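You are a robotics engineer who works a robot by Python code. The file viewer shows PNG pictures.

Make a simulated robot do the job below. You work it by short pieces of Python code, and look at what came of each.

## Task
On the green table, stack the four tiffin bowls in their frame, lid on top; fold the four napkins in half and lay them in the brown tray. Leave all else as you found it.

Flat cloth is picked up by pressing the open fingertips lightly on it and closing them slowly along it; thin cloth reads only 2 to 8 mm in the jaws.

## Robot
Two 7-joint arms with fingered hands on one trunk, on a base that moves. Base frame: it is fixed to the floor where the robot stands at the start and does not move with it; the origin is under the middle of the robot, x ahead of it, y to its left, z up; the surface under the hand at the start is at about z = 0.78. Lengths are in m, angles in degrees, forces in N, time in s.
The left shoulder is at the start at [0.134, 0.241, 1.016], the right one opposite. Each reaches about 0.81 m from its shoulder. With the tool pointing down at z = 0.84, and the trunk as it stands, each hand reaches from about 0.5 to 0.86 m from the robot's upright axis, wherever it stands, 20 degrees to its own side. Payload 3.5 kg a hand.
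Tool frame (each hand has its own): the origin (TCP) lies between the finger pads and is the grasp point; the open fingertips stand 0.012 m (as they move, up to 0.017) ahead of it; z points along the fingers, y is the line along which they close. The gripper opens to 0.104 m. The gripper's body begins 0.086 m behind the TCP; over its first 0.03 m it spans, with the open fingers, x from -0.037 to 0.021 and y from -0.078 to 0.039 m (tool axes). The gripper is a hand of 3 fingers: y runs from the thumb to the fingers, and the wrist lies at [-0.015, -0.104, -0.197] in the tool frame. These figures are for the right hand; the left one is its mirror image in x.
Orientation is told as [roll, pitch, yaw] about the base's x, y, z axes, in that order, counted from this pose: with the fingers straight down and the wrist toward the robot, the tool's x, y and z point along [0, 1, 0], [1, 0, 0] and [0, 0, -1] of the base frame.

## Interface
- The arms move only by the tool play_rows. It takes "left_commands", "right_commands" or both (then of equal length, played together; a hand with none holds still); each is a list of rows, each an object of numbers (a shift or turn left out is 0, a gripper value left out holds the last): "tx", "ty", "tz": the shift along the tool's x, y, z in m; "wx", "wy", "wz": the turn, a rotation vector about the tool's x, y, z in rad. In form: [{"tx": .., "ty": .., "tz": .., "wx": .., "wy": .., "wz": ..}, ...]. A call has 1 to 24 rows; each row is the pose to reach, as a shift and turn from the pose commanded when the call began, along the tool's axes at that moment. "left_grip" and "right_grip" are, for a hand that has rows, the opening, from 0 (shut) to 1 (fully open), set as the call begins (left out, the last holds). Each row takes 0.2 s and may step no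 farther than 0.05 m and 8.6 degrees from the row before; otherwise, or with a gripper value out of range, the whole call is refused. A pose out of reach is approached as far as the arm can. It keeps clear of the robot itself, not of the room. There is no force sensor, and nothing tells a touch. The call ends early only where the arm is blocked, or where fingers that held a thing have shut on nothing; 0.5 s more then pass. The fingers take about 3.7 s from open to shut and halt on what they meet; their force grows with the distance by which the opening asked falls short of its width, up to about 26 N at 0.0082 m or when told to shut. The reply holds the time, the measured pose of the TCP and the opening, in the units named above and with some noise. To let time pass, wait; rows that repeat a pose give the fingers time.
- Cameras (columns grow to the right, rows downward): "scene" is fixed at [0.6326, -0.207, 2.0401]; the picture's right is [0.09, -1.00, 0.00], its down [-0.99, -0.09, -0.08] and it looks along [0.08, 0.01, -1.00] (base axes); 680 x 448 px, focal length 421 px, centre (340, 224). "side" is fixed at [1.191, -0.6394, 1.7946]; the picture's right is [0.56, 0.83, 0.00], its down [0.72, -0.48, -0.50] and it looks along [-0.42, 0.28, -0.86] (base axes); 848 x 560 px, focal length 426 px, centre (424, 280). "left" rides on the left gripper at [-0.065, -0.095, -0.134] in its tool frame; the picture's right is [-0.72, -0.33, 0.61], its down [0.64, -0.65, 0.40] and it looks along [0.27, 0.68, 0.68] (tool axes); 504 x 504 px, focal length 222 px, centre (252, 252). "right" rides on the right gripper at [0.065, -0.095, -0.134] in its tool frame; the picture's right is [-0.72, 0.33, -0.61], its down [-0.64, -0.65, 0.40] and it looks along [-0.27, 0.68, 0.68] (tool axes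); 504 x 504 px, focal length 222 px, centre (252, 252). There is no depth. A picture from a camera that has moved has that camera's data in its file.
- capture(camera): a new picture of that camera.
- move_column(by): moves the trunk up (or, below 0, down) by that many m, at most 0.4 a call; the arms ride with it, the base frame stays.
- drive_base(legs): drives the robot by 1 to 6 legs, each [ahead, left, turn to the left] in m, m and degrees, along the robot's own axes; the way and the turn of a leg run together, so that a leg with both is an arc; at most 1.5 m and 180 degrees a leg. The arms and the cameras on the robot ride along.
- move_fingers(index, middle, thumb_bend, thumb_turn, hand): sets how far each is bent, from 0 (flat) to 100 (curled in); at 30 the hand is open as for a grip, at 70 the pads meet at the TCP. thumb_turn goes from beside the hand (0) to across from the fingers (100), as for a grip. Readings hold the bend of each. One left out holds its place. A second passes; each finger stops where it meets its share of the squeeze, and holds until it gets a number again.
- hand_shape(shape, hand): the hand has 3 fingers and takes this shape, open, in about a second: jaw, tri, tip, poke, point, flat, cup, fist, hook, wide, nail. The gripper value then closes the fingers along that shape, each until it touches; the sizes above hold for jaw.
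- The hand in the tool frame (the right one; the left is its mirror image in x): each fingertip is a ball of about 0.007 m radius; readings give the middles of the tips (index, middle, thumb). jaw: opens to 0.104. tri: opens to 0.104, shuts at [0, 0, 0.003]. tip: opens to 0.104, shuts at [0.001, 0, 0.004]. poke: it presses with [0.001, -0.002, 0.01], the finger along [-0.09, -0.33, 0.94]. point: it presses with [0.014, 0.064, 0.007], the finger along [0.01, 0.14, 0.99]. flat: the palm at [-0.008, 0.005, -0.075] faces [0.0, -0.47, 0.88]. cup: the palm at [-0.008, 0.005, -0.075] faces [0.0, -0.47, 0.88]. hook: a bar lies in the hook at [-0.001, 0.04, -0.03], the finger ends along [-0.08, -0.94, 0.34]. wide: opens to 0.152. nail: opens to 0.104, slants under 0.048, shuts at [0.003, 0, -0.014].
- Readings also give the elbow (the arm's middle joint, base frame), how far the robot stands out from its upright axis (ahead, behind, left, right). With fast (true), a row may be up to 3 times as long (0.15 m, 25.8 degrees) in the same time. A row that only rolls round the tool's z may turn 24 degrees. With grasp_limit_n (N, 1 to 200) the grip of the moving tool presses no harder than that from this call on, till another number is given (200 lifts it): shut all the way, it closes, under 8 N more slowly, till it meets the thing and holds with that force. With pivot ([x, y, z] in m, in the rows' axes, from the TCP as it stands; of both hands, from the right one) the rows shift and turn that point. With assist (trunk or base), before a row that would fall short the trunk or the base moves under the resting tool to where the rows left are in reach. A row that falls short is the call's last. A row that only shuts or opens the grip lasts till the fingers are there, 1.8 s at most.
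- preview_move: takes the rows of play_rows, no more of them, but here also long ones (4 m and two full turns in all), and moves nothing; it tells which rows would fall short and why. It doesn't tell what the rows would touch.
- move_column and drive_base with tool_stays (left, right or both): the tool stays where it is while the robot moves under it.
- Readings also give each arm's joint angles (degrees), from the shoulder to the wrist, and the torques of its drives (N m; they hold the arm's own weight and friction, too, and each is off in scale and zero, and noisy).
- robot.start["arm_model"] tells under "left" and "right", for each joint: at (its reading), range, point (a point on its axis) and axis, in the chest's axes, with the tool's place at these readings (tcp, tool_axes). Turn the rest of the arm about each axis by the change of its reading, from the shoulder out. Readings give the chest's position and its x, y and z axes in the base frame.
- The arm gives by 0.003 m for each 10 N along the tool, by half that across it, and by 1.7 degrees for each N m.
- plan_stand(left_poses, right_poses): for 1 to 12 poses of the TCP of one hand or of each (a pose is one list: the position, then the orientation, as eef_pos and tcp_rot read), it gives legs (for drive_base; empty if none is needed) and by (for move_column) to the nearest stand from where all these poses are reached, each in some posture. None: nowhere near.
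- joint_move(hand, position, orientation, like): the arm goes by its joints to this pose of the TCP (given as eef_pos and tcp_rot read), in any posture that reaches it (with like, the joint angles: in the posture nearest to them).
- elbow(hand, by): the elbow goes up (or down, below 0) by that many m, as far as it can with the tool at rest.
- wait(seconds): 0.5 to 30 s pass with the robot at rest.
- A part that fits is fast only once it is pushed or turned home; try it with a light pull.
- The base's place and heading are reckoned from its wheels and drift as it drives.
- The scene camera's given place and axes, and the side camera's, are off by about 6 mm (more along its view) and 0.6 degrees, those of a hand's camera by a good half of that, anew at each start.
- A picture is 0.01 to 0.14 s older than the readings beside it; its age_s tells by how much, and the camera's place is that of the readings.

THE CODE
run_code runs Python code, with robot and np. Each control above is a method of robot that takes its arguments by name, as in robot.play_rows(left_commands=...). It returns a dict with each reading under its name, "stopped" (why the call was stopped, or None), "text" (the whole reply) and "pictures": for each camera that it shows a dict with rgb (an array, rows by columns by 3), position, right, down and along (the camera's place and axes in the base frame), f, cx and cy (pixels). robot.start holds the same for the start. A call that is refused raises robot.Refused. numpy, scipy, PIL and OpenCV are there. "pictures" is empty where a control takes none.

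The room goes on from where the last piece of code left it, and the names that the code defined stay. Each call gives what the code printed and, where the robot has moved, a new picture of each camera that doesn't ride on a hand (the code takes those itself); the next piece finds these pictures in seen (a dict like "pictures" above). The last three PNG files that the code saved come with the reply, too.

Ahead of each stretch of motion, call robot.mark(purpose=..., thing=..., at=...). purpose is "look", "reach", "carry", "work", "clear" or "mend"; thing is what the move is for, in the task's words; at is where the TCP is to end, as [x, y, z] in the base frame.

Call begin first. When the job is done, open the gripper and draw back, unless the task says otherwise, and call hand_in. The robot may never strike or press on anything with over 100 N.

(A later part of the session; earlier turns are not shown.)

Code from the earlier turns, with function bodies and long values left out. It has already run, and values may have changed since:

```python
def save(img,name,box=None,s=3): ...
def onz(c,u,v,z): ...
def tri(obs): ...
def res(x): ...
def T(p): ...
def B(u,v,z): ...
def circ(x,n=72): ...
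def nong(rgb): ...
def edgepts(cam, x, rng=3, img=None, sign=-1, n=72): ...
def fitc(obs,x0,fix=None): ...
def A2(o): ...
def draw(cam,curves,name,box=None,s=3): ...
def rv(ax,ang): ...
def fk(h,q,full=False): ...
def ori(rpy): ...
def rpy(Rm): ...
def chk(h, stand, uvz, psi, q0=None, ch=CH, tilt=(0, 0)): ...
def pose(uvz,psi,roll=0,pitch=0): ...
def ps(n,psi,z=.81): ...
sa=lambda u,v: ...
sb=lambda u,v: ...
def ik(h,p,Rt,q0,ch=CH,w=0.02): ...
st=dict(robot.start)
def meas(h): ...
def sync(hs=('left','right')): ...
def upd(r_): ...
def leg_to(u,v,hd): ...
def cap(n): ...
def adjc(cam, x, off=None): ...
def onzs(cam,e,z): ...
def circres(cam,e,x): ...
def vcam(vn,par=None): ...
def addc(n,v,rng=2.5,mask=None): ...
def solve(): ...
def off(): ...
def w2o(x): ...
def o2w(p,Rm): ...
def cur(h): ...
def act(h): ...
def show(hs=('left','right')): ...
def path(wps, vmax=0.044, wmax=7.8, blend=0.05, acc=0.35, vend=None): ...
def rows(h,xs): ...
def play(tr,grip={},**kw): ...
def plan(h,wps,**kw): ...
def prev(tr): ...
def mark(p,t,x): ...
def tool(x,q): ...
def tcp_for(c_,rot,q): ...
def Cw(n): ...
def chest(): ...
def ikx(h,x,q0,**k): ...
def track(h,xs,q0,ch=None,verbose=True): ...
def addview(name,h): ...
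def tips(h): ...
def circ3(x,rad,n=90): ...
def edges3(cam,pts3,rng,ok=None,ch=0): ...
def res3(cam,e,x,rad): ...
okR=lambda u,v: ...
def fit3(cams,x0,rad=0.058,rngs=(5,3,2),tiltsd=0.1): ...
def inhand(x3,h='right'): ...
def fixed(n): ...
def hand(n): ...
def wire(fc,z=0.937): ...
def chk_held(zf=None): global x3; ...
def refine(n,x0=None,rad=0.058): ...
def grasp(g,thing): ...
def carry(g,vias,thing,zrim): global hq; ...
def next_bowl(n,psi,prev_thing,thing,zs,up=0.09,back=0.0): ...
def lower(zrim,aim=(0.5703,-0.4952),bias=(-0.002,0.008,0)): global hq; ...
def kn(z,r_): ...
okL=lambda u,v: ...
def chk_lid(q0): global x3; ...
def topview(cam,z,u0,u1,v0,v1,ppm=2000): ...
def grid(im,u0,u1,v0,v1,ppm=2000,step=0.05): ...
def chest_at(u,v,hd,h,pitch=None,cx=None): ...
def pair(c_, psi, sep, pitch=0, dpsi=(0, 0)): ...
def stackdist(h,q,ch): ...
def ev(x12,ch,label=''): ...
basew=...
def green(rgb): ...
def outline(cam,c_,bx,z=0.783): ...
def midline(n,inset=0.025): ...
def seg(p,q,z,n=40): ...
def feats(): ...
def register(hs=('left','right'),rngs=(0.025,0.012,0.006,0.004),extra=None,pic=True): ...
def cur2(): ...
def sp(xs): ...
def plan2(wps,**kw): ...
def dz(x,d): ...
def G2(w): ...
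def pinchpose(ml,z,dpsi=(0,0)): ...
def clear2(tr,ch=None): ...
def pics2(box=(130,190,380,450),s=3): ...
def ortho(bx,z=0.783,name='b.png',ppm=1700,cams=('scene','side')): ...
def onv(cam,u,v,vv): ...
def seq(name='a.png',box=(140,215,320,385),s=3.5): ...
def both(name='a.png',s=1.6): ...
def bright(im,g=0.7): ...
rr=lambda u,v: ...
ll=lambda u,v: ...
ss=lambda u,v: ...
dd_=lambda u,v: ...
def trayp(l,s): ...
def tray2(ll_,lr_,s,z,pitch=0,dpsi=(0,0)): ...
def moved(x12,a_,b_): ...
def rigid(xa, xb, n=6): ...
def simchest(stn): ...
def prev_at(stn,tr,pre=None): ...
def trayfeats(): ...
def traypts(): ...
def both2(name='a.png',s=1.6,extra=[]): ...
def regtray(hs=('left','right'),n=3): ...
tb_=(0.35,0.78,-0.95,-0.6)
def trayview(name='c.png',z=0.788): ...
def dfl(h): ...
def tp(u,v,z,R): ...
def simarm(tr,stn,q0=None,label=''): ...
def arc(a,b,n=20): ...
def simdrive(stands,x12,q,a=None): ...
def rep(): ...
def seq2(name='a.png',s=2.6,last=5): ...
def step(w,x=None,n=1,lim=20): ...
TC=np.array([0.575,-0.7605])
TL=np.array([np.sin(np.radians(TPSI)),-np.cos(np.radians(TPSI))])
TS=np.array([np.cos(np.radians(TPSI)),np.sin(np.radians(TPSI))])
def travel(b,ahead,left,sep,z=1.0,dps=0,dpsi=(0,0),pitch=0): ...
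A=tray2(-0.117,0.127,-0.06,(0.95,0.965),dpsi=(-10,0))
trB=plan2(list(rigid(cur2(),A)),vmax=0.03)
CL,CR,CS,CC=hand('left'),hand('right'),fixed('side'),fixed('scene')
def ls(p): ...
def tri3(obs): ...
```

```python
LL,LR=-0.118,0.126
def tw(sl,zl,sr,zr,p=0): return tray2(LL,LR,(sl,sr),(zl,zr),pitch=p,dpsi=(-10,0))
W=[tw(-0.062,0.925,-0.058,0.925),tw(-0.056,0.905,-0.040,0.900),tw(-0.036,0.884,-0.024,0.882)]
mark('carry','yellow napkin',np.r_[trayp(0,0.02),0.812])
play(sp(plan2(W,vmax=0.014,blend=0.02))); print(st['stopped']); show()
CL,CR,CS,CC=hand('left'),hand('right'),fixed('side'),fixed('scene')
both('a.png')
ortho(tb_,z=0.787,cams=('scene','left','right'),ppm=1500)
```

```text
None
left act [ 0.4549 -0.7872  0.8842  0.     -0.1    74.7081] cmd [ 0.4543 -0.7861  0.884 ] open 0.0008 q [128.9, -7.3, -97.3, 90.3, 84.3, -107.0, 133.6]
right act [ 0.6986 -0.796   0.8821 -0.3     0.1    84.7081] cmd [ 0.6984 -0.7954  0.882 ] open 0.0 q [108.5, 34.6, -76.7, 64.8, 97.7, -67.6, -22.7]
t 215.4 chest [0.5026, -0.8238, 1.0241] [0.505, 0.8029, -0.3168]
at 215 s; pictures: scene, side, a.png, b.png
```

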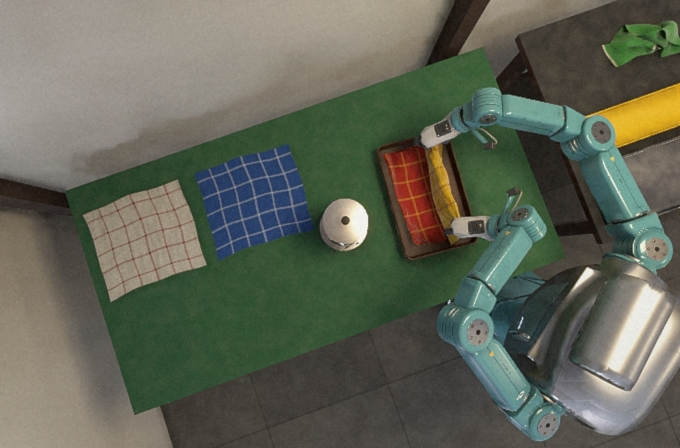

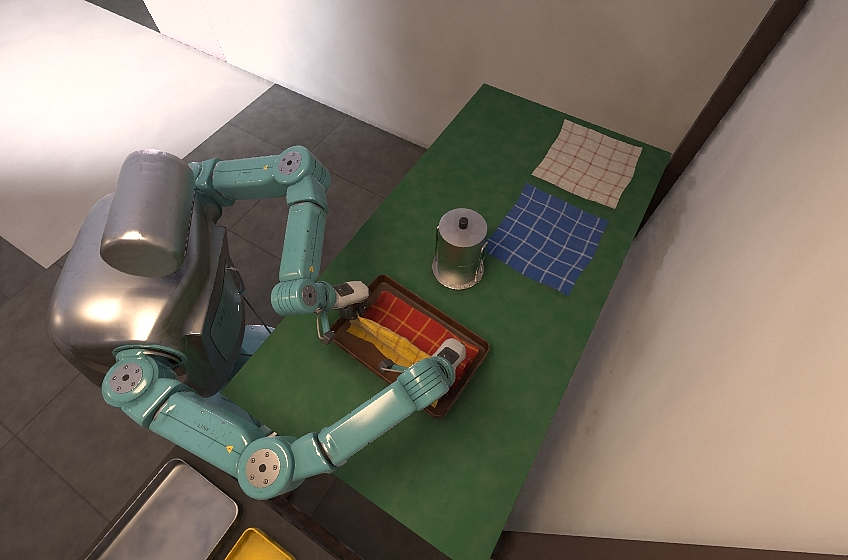

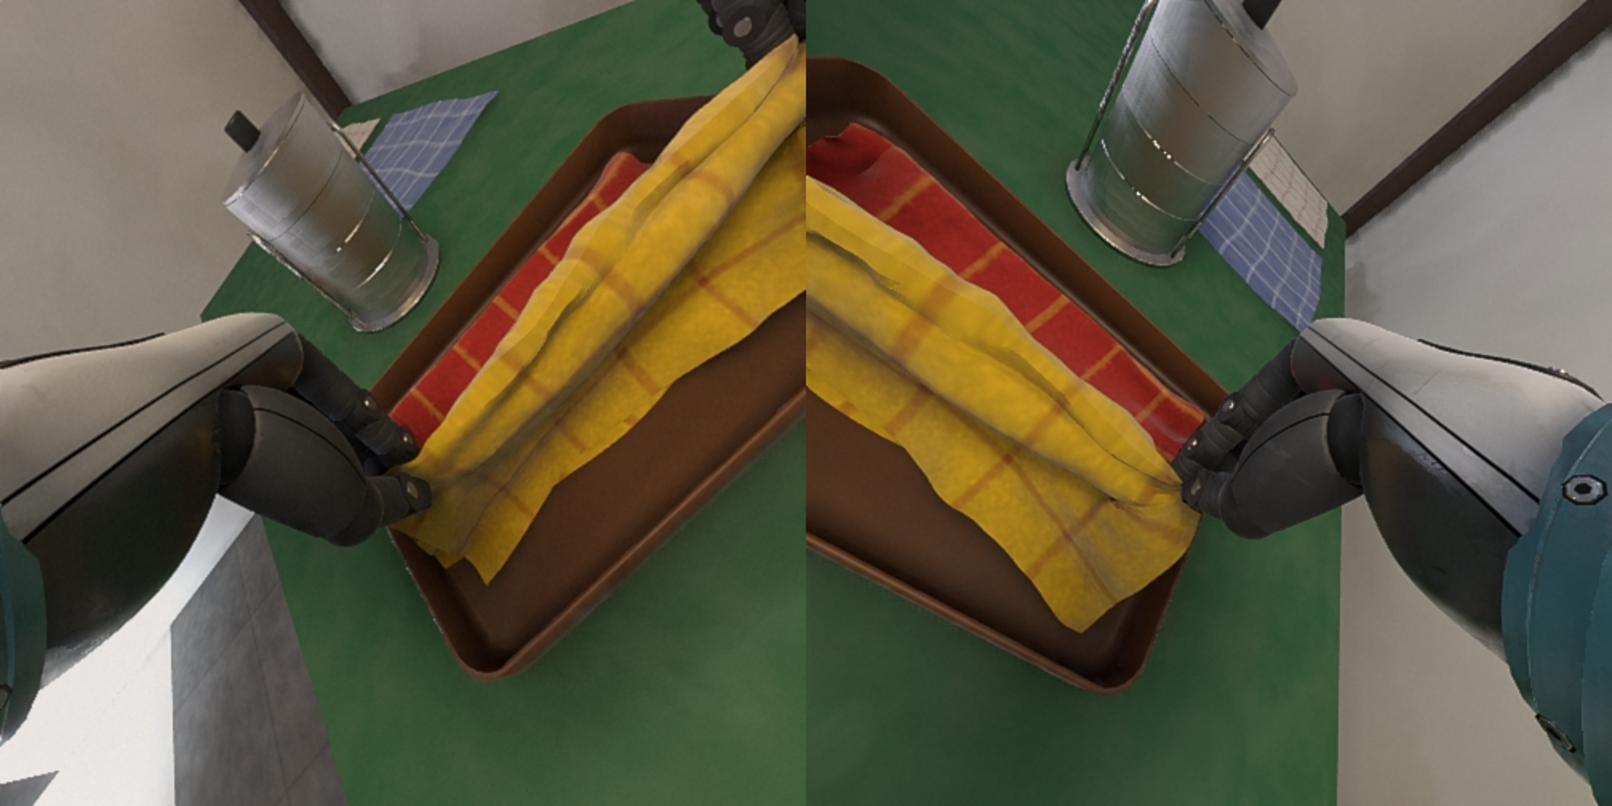

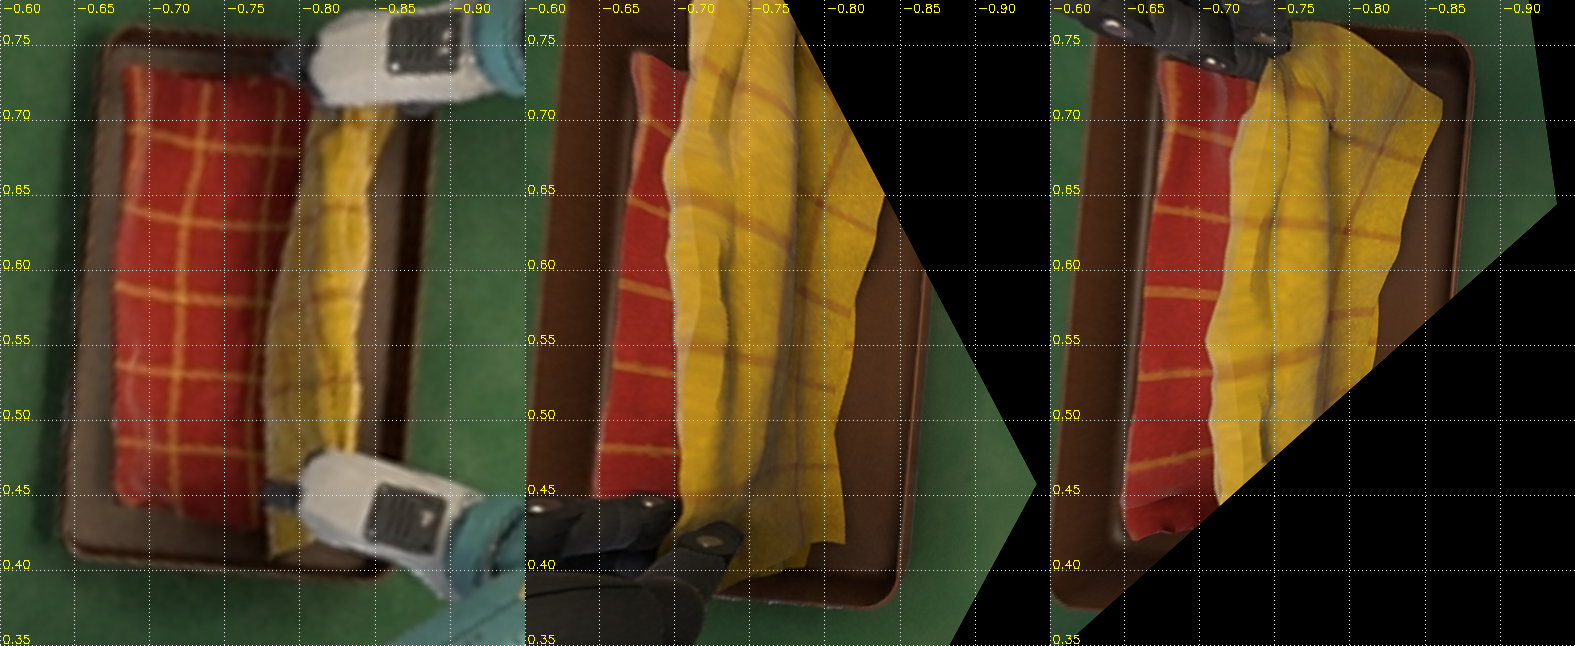

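```python
LL,LR=-0.108,0.135
W=[tw(-0.050,0.886,-0.022,0.880),tw(-0.014,0.850,-0.002,0.848),tw(0.016,0.818,0.018,0.814)]
tr=plan2(W,vmax=0.014,blend=0.012)
simarm(tr,None)
play(sp(tr)); print(st['stopped']); show()
both('a.png')
ortho(tb_,z=0.787,cams=('scene','left','right'),ppm=1500)
```

```text
left q [ 122.   -2. -105.   91.   77.  -99.  132.] err 0.0 marg [41. 14. 42. 53. 80.  8. 38.] stack 0.155 elbow [ 0.264 -0.619  1.083] vmax -0.619
 right q [103.  25. -77.  50.  97. -62. -31.] err 0.0 marg [ 62.  48.  70.  48.  66.  47. 141.] stack 0.202 elbow [ 0.553 -1.078  0.995] vmax -1.078
None
left act [ 0.4691 -0.7358  0.8179  0.1    -0.1    74.6081] cmd [ 0.4688 -0.7351  0.818 ] open 0.0008 q [118.5, -1.3, -101.1, 91.0, 72.2, -103.5, 130.7]
right act [ 0.7113 -0.7546  0.8139 -0.3     0.1    84.7081] cmd [ 0.7111 -0.7543  0.814 ] open 0.0 q [102.3, 24.7, -76.6, 50.4, 96.3, -61.9, -30.3]
t 218.0 chest [0.5025, -0.824, 1.0244] [0.5051, 0.803, -0.3164]
at 218 s; pictures: scene, side, a.png, b.png
```

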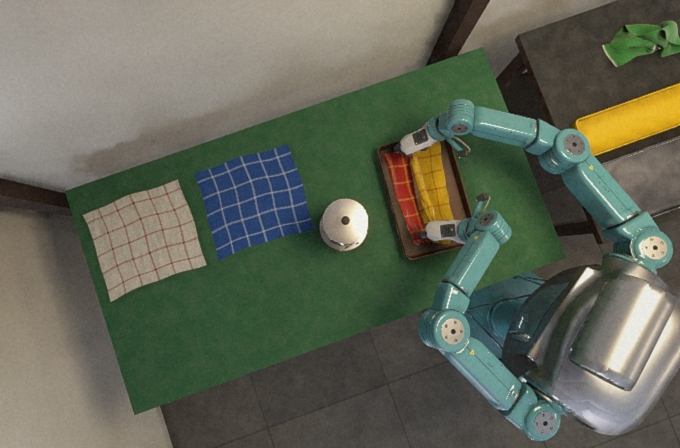

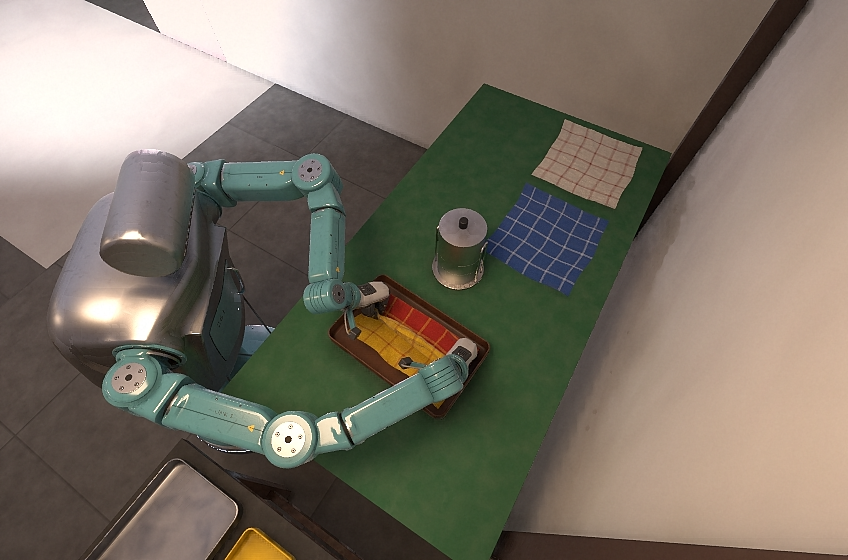

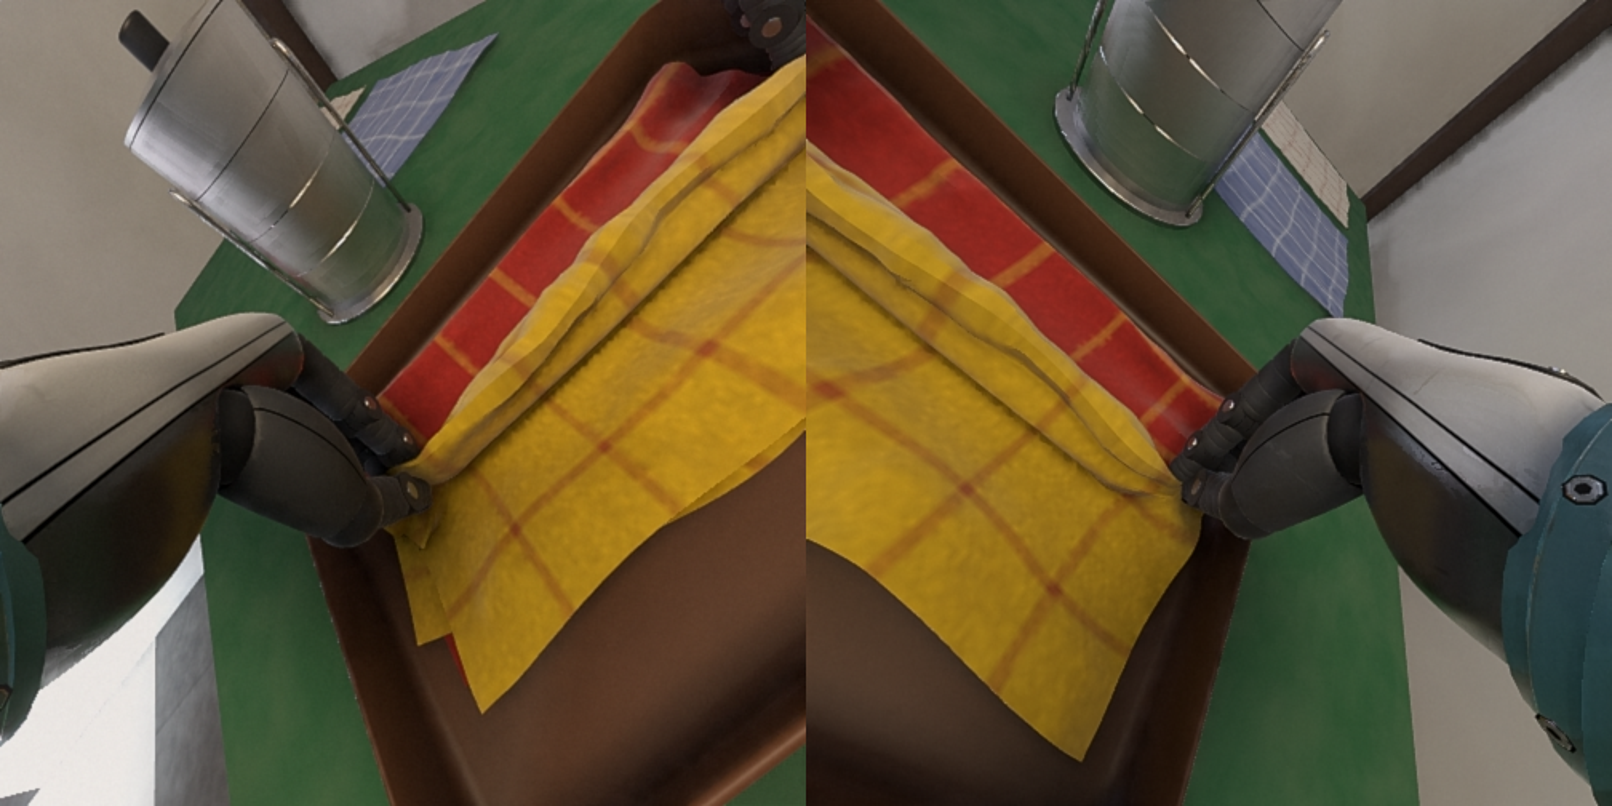

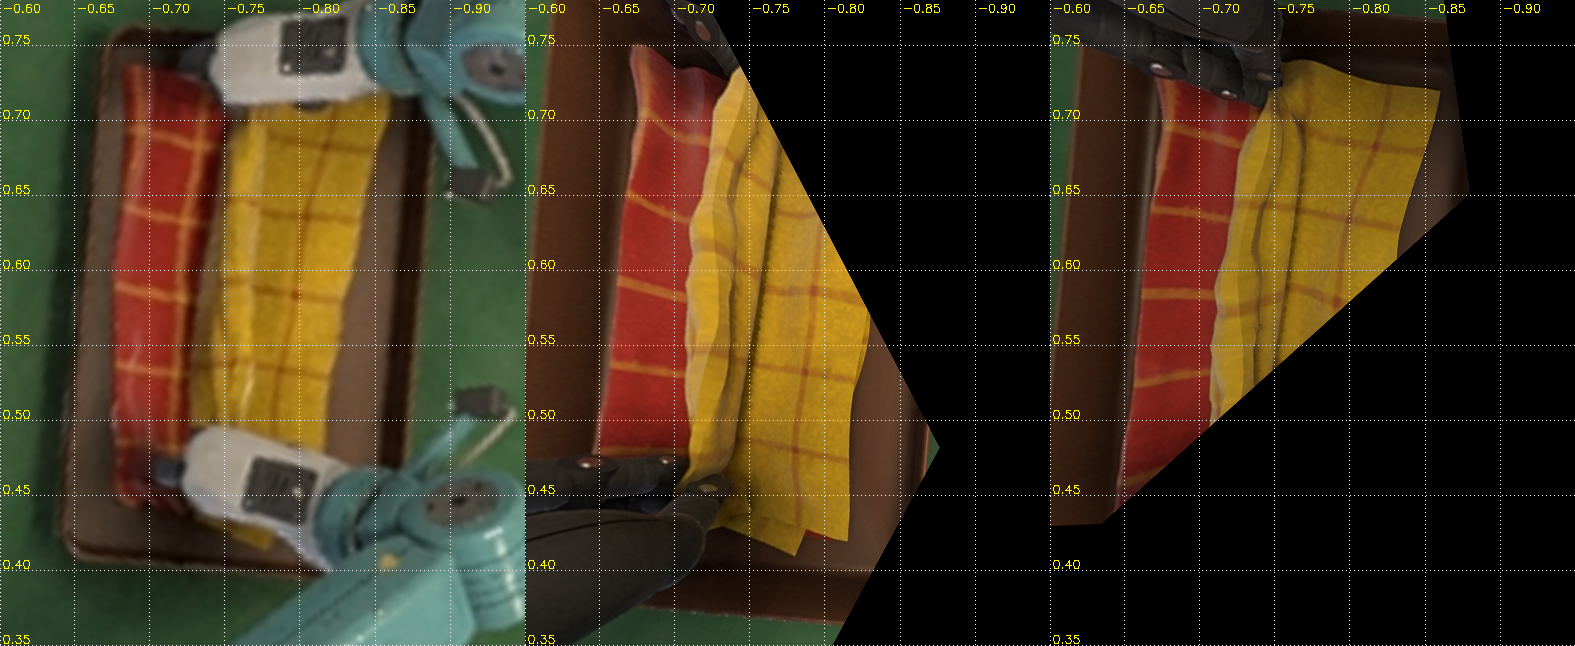

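```python
W=[tw(0.056,0.825,0.032,0.815)]
tr=plan2(W,vmax=0.010)
mark('work','yellow napkin',W[0][:3])
play(sp(tr)); print(st['stopped']); show()
both('a.png')
ortho(tb_,z=0.787,cams=('scene','left','right'),ppm=1500)
```

```text
None
left act [ 0.4729 -0.696   0.825   0.     -0.1    74.7081] cmd [ 0.4723 -0.6953  0.825 ] open 0.0008 q [119.1, 4.0, -101.3, 91.4, 70.8, -101.8, 126.0]
right act [ 0.7121 -0.7406  0.8152 -0.2     0.1    85.2081] cmd [ 0.7123 -0.7404  0.815 ] open 0.0 q [102.8, 20.9, -76.0, 44.6, 96.6, -62.5, -32.9]
t 219.8 chest [0.5025, -0.8239, 1.0244] [0.5051, 0.803, -0.3164]
at 220 s; pictures: scene, side, a.png, b.png
```

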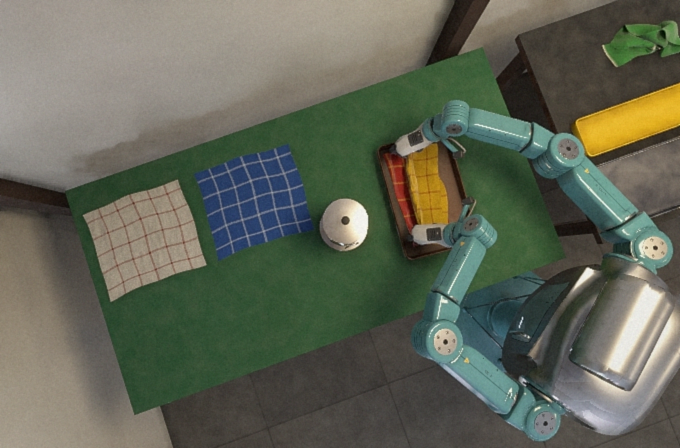

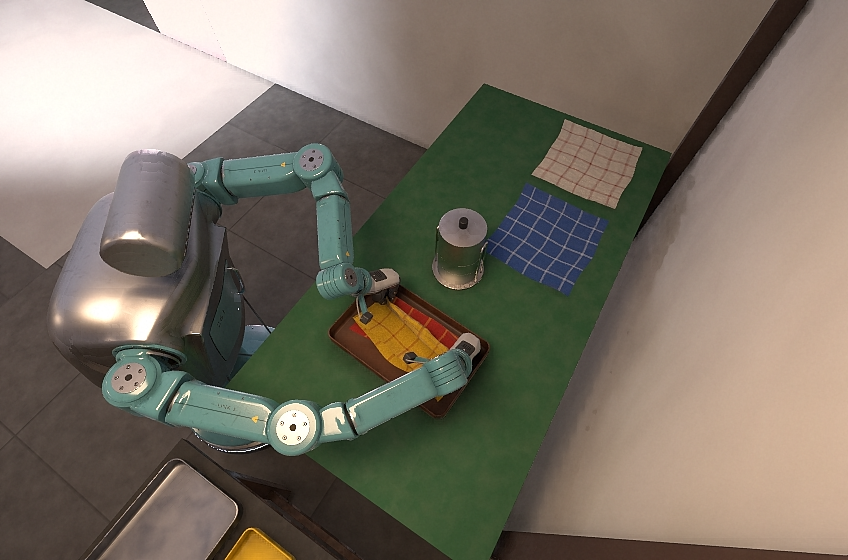

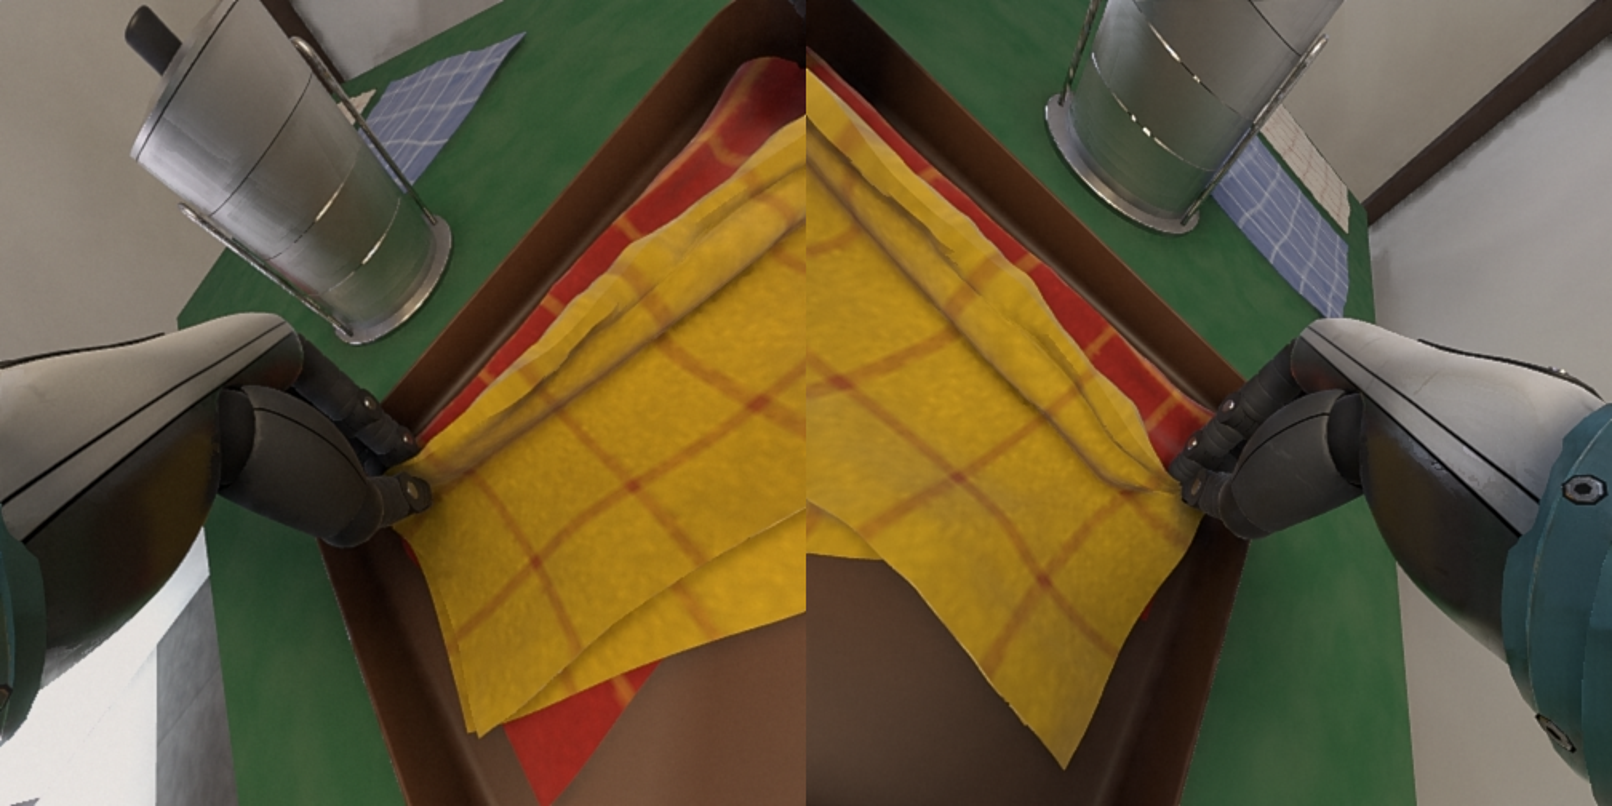

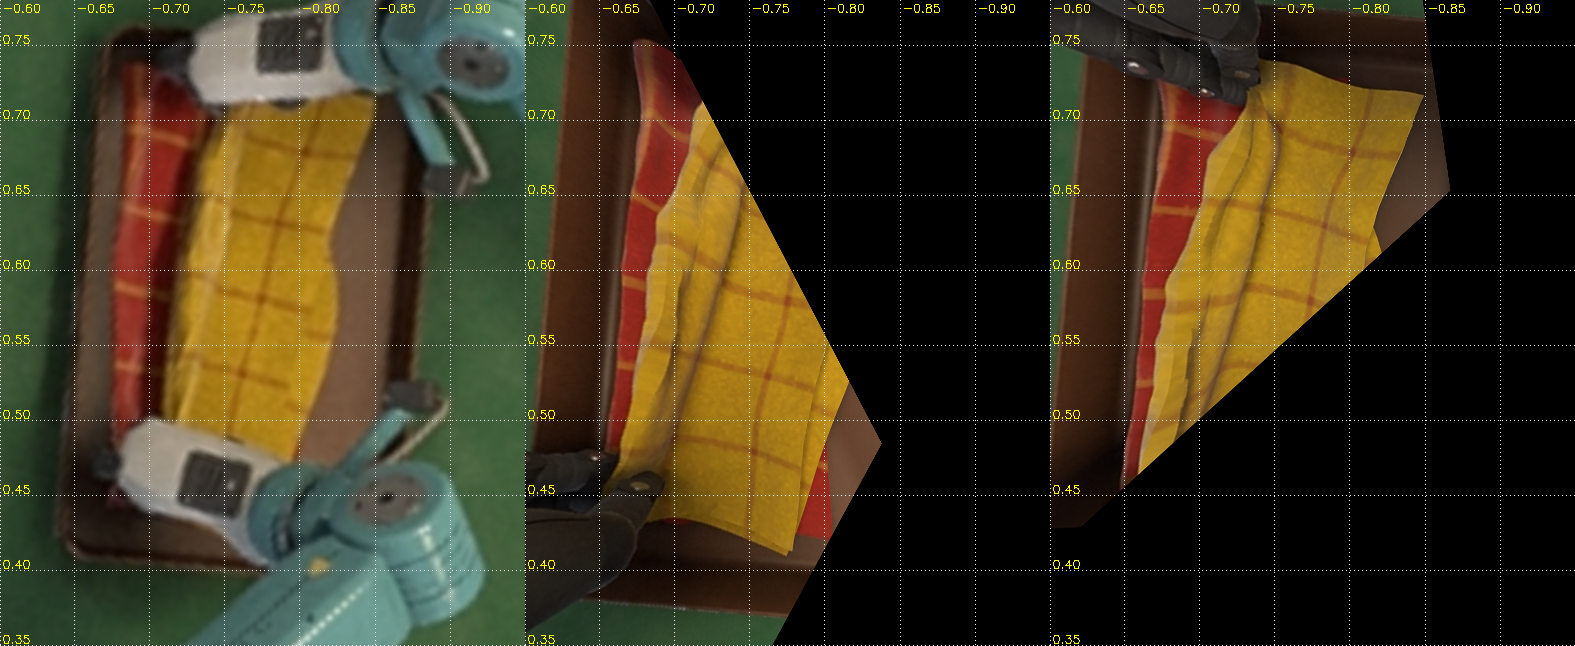

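```python
X=cur2()
def release(X,up=0.07,w=0.05):
    n=6
    R1=np.array([X+np.r_[TS*0.003,0.008,0,0,0,TS*0.003,0.008,0,0,0]*(i+1)/n for i in range(n)])
    b_=R1[-1]+np.r_[-0.005,0,up,0,0,0,-0.02,-0.005,up,0,0,-4]
    tr=np.vstack([R1,path([R1[-1],b_],vmax=0.02)])
    play(sp(tr),grip={'left':w/0.104,'right':w/0.152})
mark('clear','yellow napkin',X[:3]+[0,0,0.08])
release(X); print(st['stopped']); show()
both('a.png')
ortho(tb_,z=0.789,cams=('scene','left','right'),ppm=1500)
```

```text
None
left act [ 0.4679 -0.693   0.9036  0.1    -0.1    75.2081] cmd [ 0.4676 -0.6923  0.903 ] open 0.0494 q [129.9, 5.0, -99.0, 90.5, 80.4, -103.9, 121.9]
right act [ 0.6931 -0.7429  0.8932 -0.1     0.     80.8081] cmd [ 0.6925 -0.7424  0.893 ] open 0.0498 q [111.6, 25.1, -79.3, 55.9, 96.2, -65.9, -17.7]
t 222.8 chest [0.5028, -0.8235, 1.0231] [0.5048, 0.8025, -0.318]
at 223 s; pictures: scene, side, a.png, b.png
```

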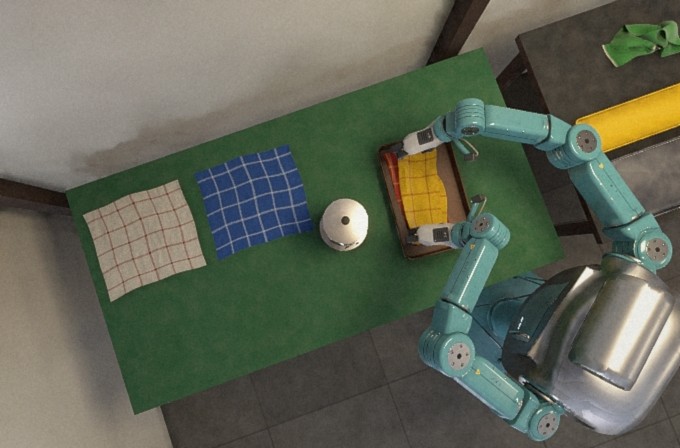

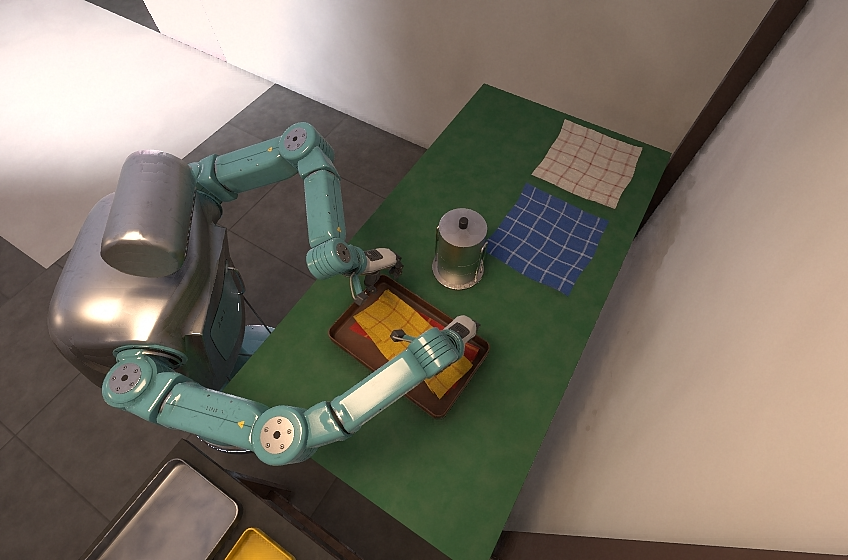

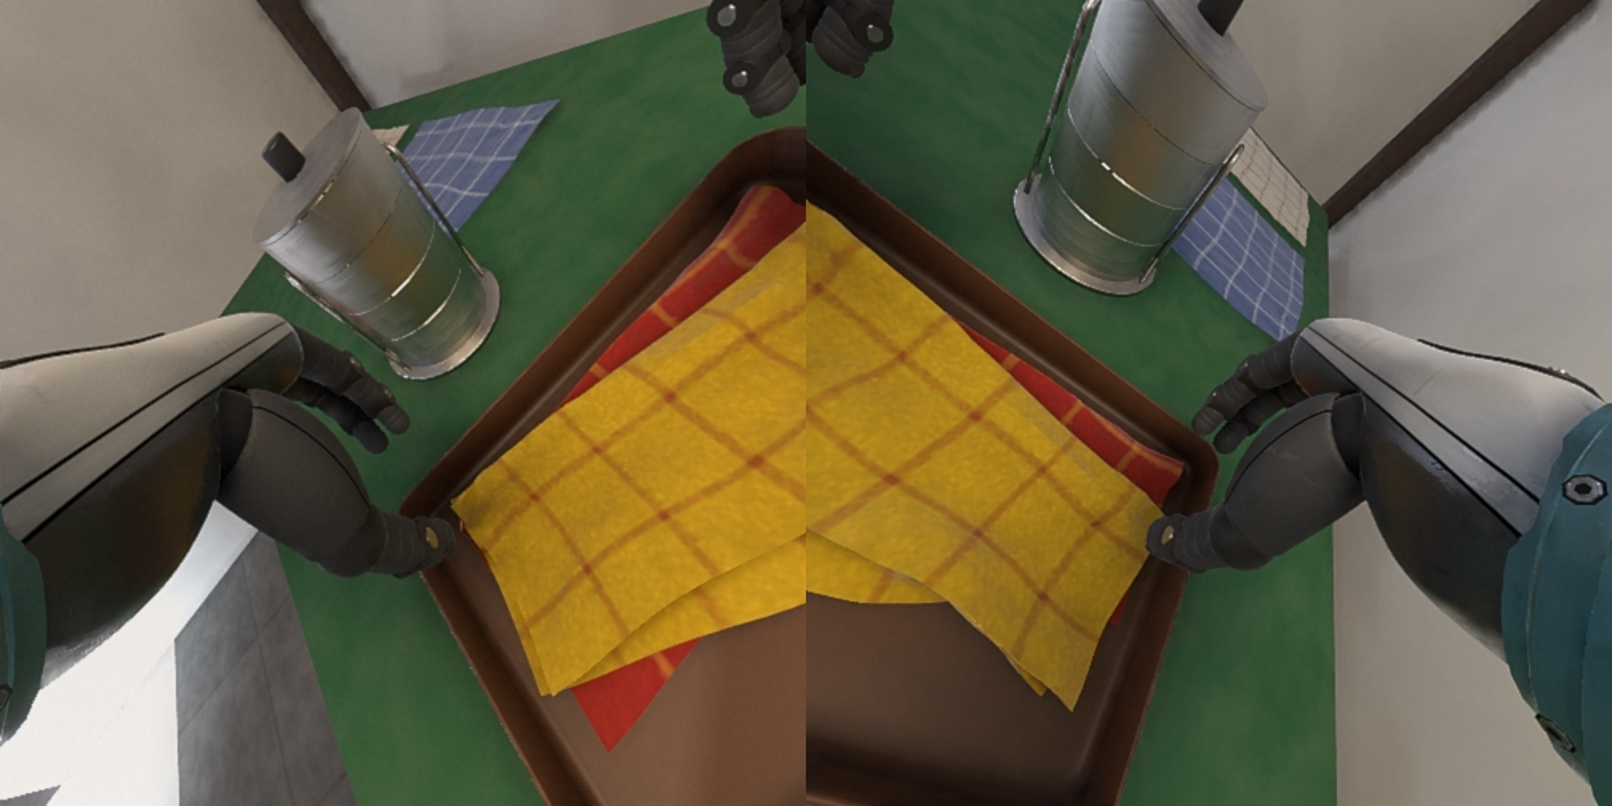

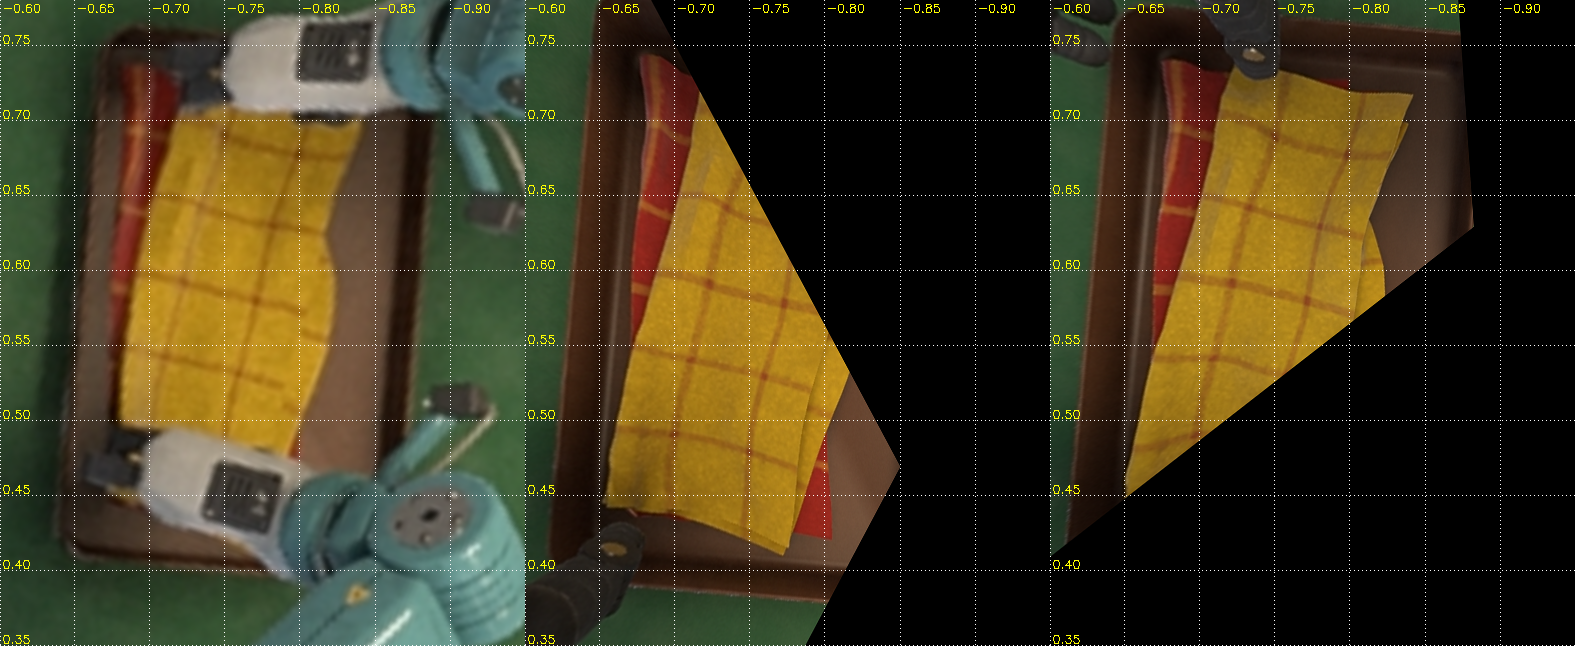

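```python
b0=basew()
mlw=midline('white',0.028); mlb=midline('blue',0.028); print(mlw,mlb)
TPh=travel(b0,0.53,0.03,0.25,z=1.02,dps=-3,pitch=-5)
trA=plan2([dz(cur2(),0.07),TPh],blend=0.06)
qT=simarm(trA,None,label='T')
for stn in [(0.03,0.05,0),(0.03,0.0,0),(0.03,-0.04,0),(0.01,-0.05,8)]:
    stn=np.array(stn,float); print(stn)
    simdrive([(-0.07,-0.45,12),stn],TPh,qT)
    simarm(path([moved(TPh,b0,stn),pinchpose(mlw,0.88),pinchpose(mlw,0.79)]),stn,qT,label=' w')
for stn in [(0.03,-0.2,0),(0.03,-0.1,0),(0.01,-0.1,-10),(0.01,0.0,-15),(0.01,0.05,-25),(0.01,-0.05,-25)]:
  for ins,dp in [(0.0,0),(0.025,-10)]:
    stn=np.array(stn,float); print(stn,ins,dp)
    Pb=pinchpose(mlb,0.79); Pb[7]+=ins; Pb[11]+=dp
    simarm(path([moved(TPh,b0,stn),dz(Pb,0.12),Pb]),stn,qT,label=' b')
```

```text
[[ 0.7349  0.199 ]
 [ 0.7386 -0.05  ]] [[ 0.7404 -0.145 ]
 [ 0.73   -0.3955]]
T left q [139.  45. -86. 118.  82. -88.  71.] err 0.0 marg [31. 28. 49. 26. 81.  9. 51.] stack 0.107 elbow [ 0.059 -0.475  1.137] vmax -0.475
T right q [139.  32. -84. 116.  81. -96.  85.] err 0.0 marg [31. 47. 62. 28. 67. 19. 87.] stack 0.179 elbow [ 0.529 -1.136  1.156] vmax -1.076
[0.03 0.05 0.  ]
 drive left stack 0.098 elbow vmax 0.489
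 drive right stack 0.022 elbow vmax -0.322
 base umax 0.030 cloth line to stack axis 0.105
 w left q [ 112.   30. -100.   83.   61.  -62.   64.] err 0.0 marg [ 32.  53.  47.  26.  83.  27. 102.] stack 0.548 elbow [0.463 0.418 1.025] vmax 0.487
 w right q [111.  22. -99.  78.  60. -63.  65.] err 0.0 marg [32. 45. 48. 29. 84. 20. 87.] stack 0.136 elbow [ 0.47  -0.274  1.021] vmax -0.274
[0.03 0.   0.  ]
 drive left stack 0.098 elbow vmax 0.439
 drive right stack 0.022 elbow vmax -0.372
 base umax 0.030 cloth line to stack axis 0.105
 w left q [ 111.   37. -100.   85.   62.  -60.   59.] err 0.0 marg [ 32.  60.  47.  26.  83.  27. 102.] stack 0.533 elbow [0.446 0.401 1.023] vmax 0.439
 w right q [111.  14. -99.  72.  61. -65.  67.] err 0.0 marg [32. 37. 48. 29. 84. 20. 87.] stack 0.125 elbow [ 0.479 -0.282  1.022] vmax -0.282
[ 0.03 -0.04  0.  ]
 drive left stack 0.098 elbow vmax 0.399
 drive right stack 0.022 elbow vmax -0.412
 base umax 0.030 cloth line to stack axis 0.105
 w left q [111.  42. -99.  85.  63. -58.  54.] err 0.0 marg [ 32.  65.  48.  26.  83.  27. 102.] stack 0.502 elbow [0.431 0.384 1.022] vmax 0.404
 w right q [111.   7. -99.  66.  61. -65.  68.] err 0.0 marg [32. 30. 48. 29. 84. 20. 87.] stack 0.122 elbow [ 0.482 -0.284  1.021] vmax -0.284
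[ 0.01 -0.05  8.  ]
 drive left stack 0.098 elbow vmax 0.432
 drive right stack 0.022 elbow vmax -0.368
 base umax 0.010 cloth line to stack axis 0.105
 w left q [109.  23. -97.  64.  69. -54.  43.] err 0.0 marg [ 32.  46.  50.  27.  83.  27. 102.] stack 0.538 elbow [0.404 0.343 1.015] vmax 0.431
 w right q [ 111.   18. -100.   72.   60.  -66.   71.] err 0.0 marg [32. 41. 47. 29. 84. 20. 87.] stack 0.111 elbow [ 0.493 -0.292  1.023] vmax -0.292
[ 0.03 -0.2   0.  ] 0.0 0
 b left q [ 111.   15. -100.   72.   62.  -63.   65.] err 0.0 marg [ 32.  38.  47.  27.  83.  27. 101.] stack 0.216 elbow [0.482 0.094 1.025] vmax 0.235
 b right q [110.  37. -98.  86.  60. -62.  62.] err 0.0 marg [32. 56. 49. 28. 84. 20. 88.] stack -0.034 elbow [ 0.435 -0.593  1.02 ] vmax -0.575
[ 0.03 -0.2   0.  ] 0.025 -10
 b left q [ 111.   15. -100.   72.   62.  -63.   65.] err 0.0 marg [ 32.  38.  47.  27.  83.  27. 101.] stack 0.216 elbow [0.482 0.094 1.025] vmax 0.235
 b right q [ 112.   30. -100.   84.   58.  -69.   76.] err 0.0 marg [32. 53. 47. 29. 84. 20. 87.] stack -0.019 elbow [ 0.451 -0.564  1.026] vmax -0.564
[ 0.03 -0.1   0.  ] 0.0 0
 b left q [ 111.   -4. -101.   54.   65.  -63.   65.] err 0.0 marg [ 31.  19.  46.  27.  83.  27. 100.] stack 0.216 elbow [0.482 0.095 1.021] vmax 0.333
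 b right q [109.  48. -97.  85.  64. -57.  48.] err 0.0 marg [32. 56. 50. 28. 84. 20. 88.] stack -0.026 elbow [ 0.398 -0.543  1.016] vmax -0.477
[ 0.03 -0.1   0.  ] 0.025 -10
 b left q [ 111.   -4. -101.   54.   65.  -63.   65.] err 0.0 marg [ 31.  19.  46.  27.  83.  27. 100.] stack 0.216 elbow [0.482 0.095 1.021] vmax 0.333
 b right q [111.  44. -99.  86.  59. -64.  65.] err 0.0 marg [32. 56. 48. 28. 84. 20. 87.] stack -0.017 elbow [ 0.415 -0.524  1.021] vmax -0.476
[  0.01  -0.1  -10.  ] 0.0 0
 b left q [ 112.   14. -101.   68.   62.  -66.   71.] err 0.0 marg [ 31.  37.  46.  27.  83.  27. 101.] stack 0.216 elbow [0.506 0.111 1.026] vmax 0.270
 b right q [108.  24. -94.  62.  70. -54.  37.] err 0.0 marg [32. 47. 53. 29. 84. 20. 88.] stack -0.027 elbow [ 0.378 -0.502  1.008] vmax -0.502
[  0.01  -0.1  -10.  ] 0.025 -10
 b left q [ 112.   14. -101.   68.   62.  -66.   71.] err 0.0 marg [ 31.  37.  46.  27.  83.  27. 101.] stack 0.216 elbow [0.506 0.111 1.026] vmax 0.270
 b right q [109.  20. -97.  63.  64. -59.  54.] err 0.0 marg [32. 43. 50. 29. 84. 20. 88.] stack -0.008 elbow [ 0.389 -0.482  1.015] vmax -0.482
[  0.01   0.   -15.  ] 0.0 0
 b left q [ 111.    4. -102.   54.   63.  -67.   72.] err 0.0 marg [31. 27. 45. 27. 83. 27. 99.] stack 0.216 elbow [0.512 0.115 1.022] vmax 0.332
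 b right q [105.  18. -88.  39.  81. -51.  11.] err 0.0 marg [32. 41. 58. 29. 81. 20. 88.] stack -0.013 elbow [ 0.36  -0.401  0.999] vmax -0.400
[  0.01   0.   -15.  ] 0.025 -10
 b left q [ 111.    4. -102.   54.   63.  -67.   72.] err 0.0 marg [31. 27. 45. 27. 83. 27. 99.] stack 0.216 elbow [0.512 0.115 1.022] vmax 0.331
 b right q [107.  17. -93.  46.  72. -54.  33.] err 0.0 marg [32. 40. 54. 29. 84. 20. 88.] stack 0.019 elbow [ 0.363 -0.397  1.005] vmax -0.395
[  0.01   0.05 -25.  ] 0.0 0
 b left q [ 112.   14. -102.   62.   62.  -71.   79.] err 0.0 marg [31. 37. 45. 27. 83. 27. 93.] stack 0.216 elbow [0.544 0.131 1.026] vmax 0.302
 b right q [105.  -2. -82.  12.  87. -48. -10.] err 34.8 marg [32. 20. 58. 10. 77. 20. 88.] stack 0.002 elbow [ 0.334 -0.309  0.999] vmax -0.307
[  0.01   0.05 -25.  ] 0.025 -10
 b left q [ 112.   14. -102.   62.   62.  -71.   79.] err 0.0 marg [31. 37. 45. 27. 83. 27. 93.] stack 0.216 elbow [0.544 0.131 1.026] vmax 0.302
 b right q [105.  -5. -87.  14.  80. -49.   9.] err 25.7 marg [32. 17. 57. 12. 82. 20. 88.] stack 0.040 elbow [ 0.338 -0.294  0.999] vmax -0.292
[  0.01  -0.05 -25.  ] 0.0 0
 b left q [ 113.   34. -103.   84.   58.  -71.   81.] err 0.0 marg [31. 57. 44. 26. 83. 27. 91.] stack 0.216 elbow [0.555 0.134 1.032] vmax 0.205
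 b right q [105. -12. -85.  11.  83. -49.   0.] err 16.2 marg [32. 11. 58.  9. 79. 20. 88.] stack -0.006 elbow [ 0.344 -0.359  1.   ] vmax -0.358
[  0.01  -0.05 -25.  ] 0.025 -10
 b left q [ 113.   34. -103.   84.   58.  -71.   81.] err 0.0 marg [31. 57. 44. 26. 83. 27. 91.] stack 0.216 elbow [0.555 0.134 1.032] vmax 0.205
 b right q [105. -15. -90.  13.  76. -51.  20.] err 12.3 marg [32.  8. 57. 11. 84. 20. 88.] stack 0.032 elbow [ 0.346 -0.343  1.   ] vmax -0.343
at 223 s; pictures: none, as the robot has not moved
```

```python
SW=np.array([0.025,-0.01,0.]); 
TPh=travel(b0,0.53,0.03,0.25,z=1.04,dps=-3,pitch=-5)
trA=plan2([dz(cur2(),0.08),TPh],blend=0.06)
qT=simarm(trA,None,label='T')
for vias in [[],[(-0.10,-0.40,10)],[(-0.12,-0.35,8)]]:
    print(vias); simdrive(vias+[SW],TPh,qT)
print(arc(b0,SW,8).round(3))
prev(sp(trA))
```

```text
T left q [140.  44. -84. 116.  84. -90.  69.] err 0.0 marg [29. 28. 49. 28. 80.  8. 51.] stack 0.109 elbow [ 0.061 -0.479  1.144] vmax -0.479
T right q [141.  31. -84. 113.  83. -96.  83.] err 0.0 marg [29. 47. 63. 31. 67. 19. 89.] stack 0.179 elbow [ 0.523 -1.137  1.166] vmax -1.074
[]
 drive left stack 0.105 elbow vmax 0.425
 drive right stack 0.034 elbow vmax -0.379
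 base umax 0.025 cloth line to stack axis 0.094
[(-0.1, -0.4, 10)]
 drive left stack 0.113 elbow vmax 0.425
 drive right stack 0.054 elbow vmax -0.379
 base umax 0.025 cloth line to stack axis 0.134
[(-0.12, -0.35, 8)]
 drive left stack 0.116 elbow vmax 0.425
 drive right stack 0.066 elbow vmax -0.379
 base umax 0.025 cloth line to stack axis 0.152
[[ 0.009 -1.029 33.736]
 [-0.026 -0.886 28.916]
 [-0.048 -0.74  24.097]
 [-0.058 -0.592 19.278]
 [-0.056 -0.445 14.458]
 [-0.041 -0.298  9.639]
 [-0.014 -0.152  4.819]
 [ 0.025 -0.01   0.   ]]
11 rows; every row is in reach
left fingertips at the last pose, as now bent (base frame): [[0.62, -0.361, 1.039], [0.606, -0.351, 1.039], [0.578, -0.411, 1.035]]
right fingertips at the last pose, as now bent (base frame): [[0.815, -0.498, 1.039], [0.828, -0.508, 1.039], [0.782, -0.555, 1.034]]
at 223 s; pictures: scene, side
```

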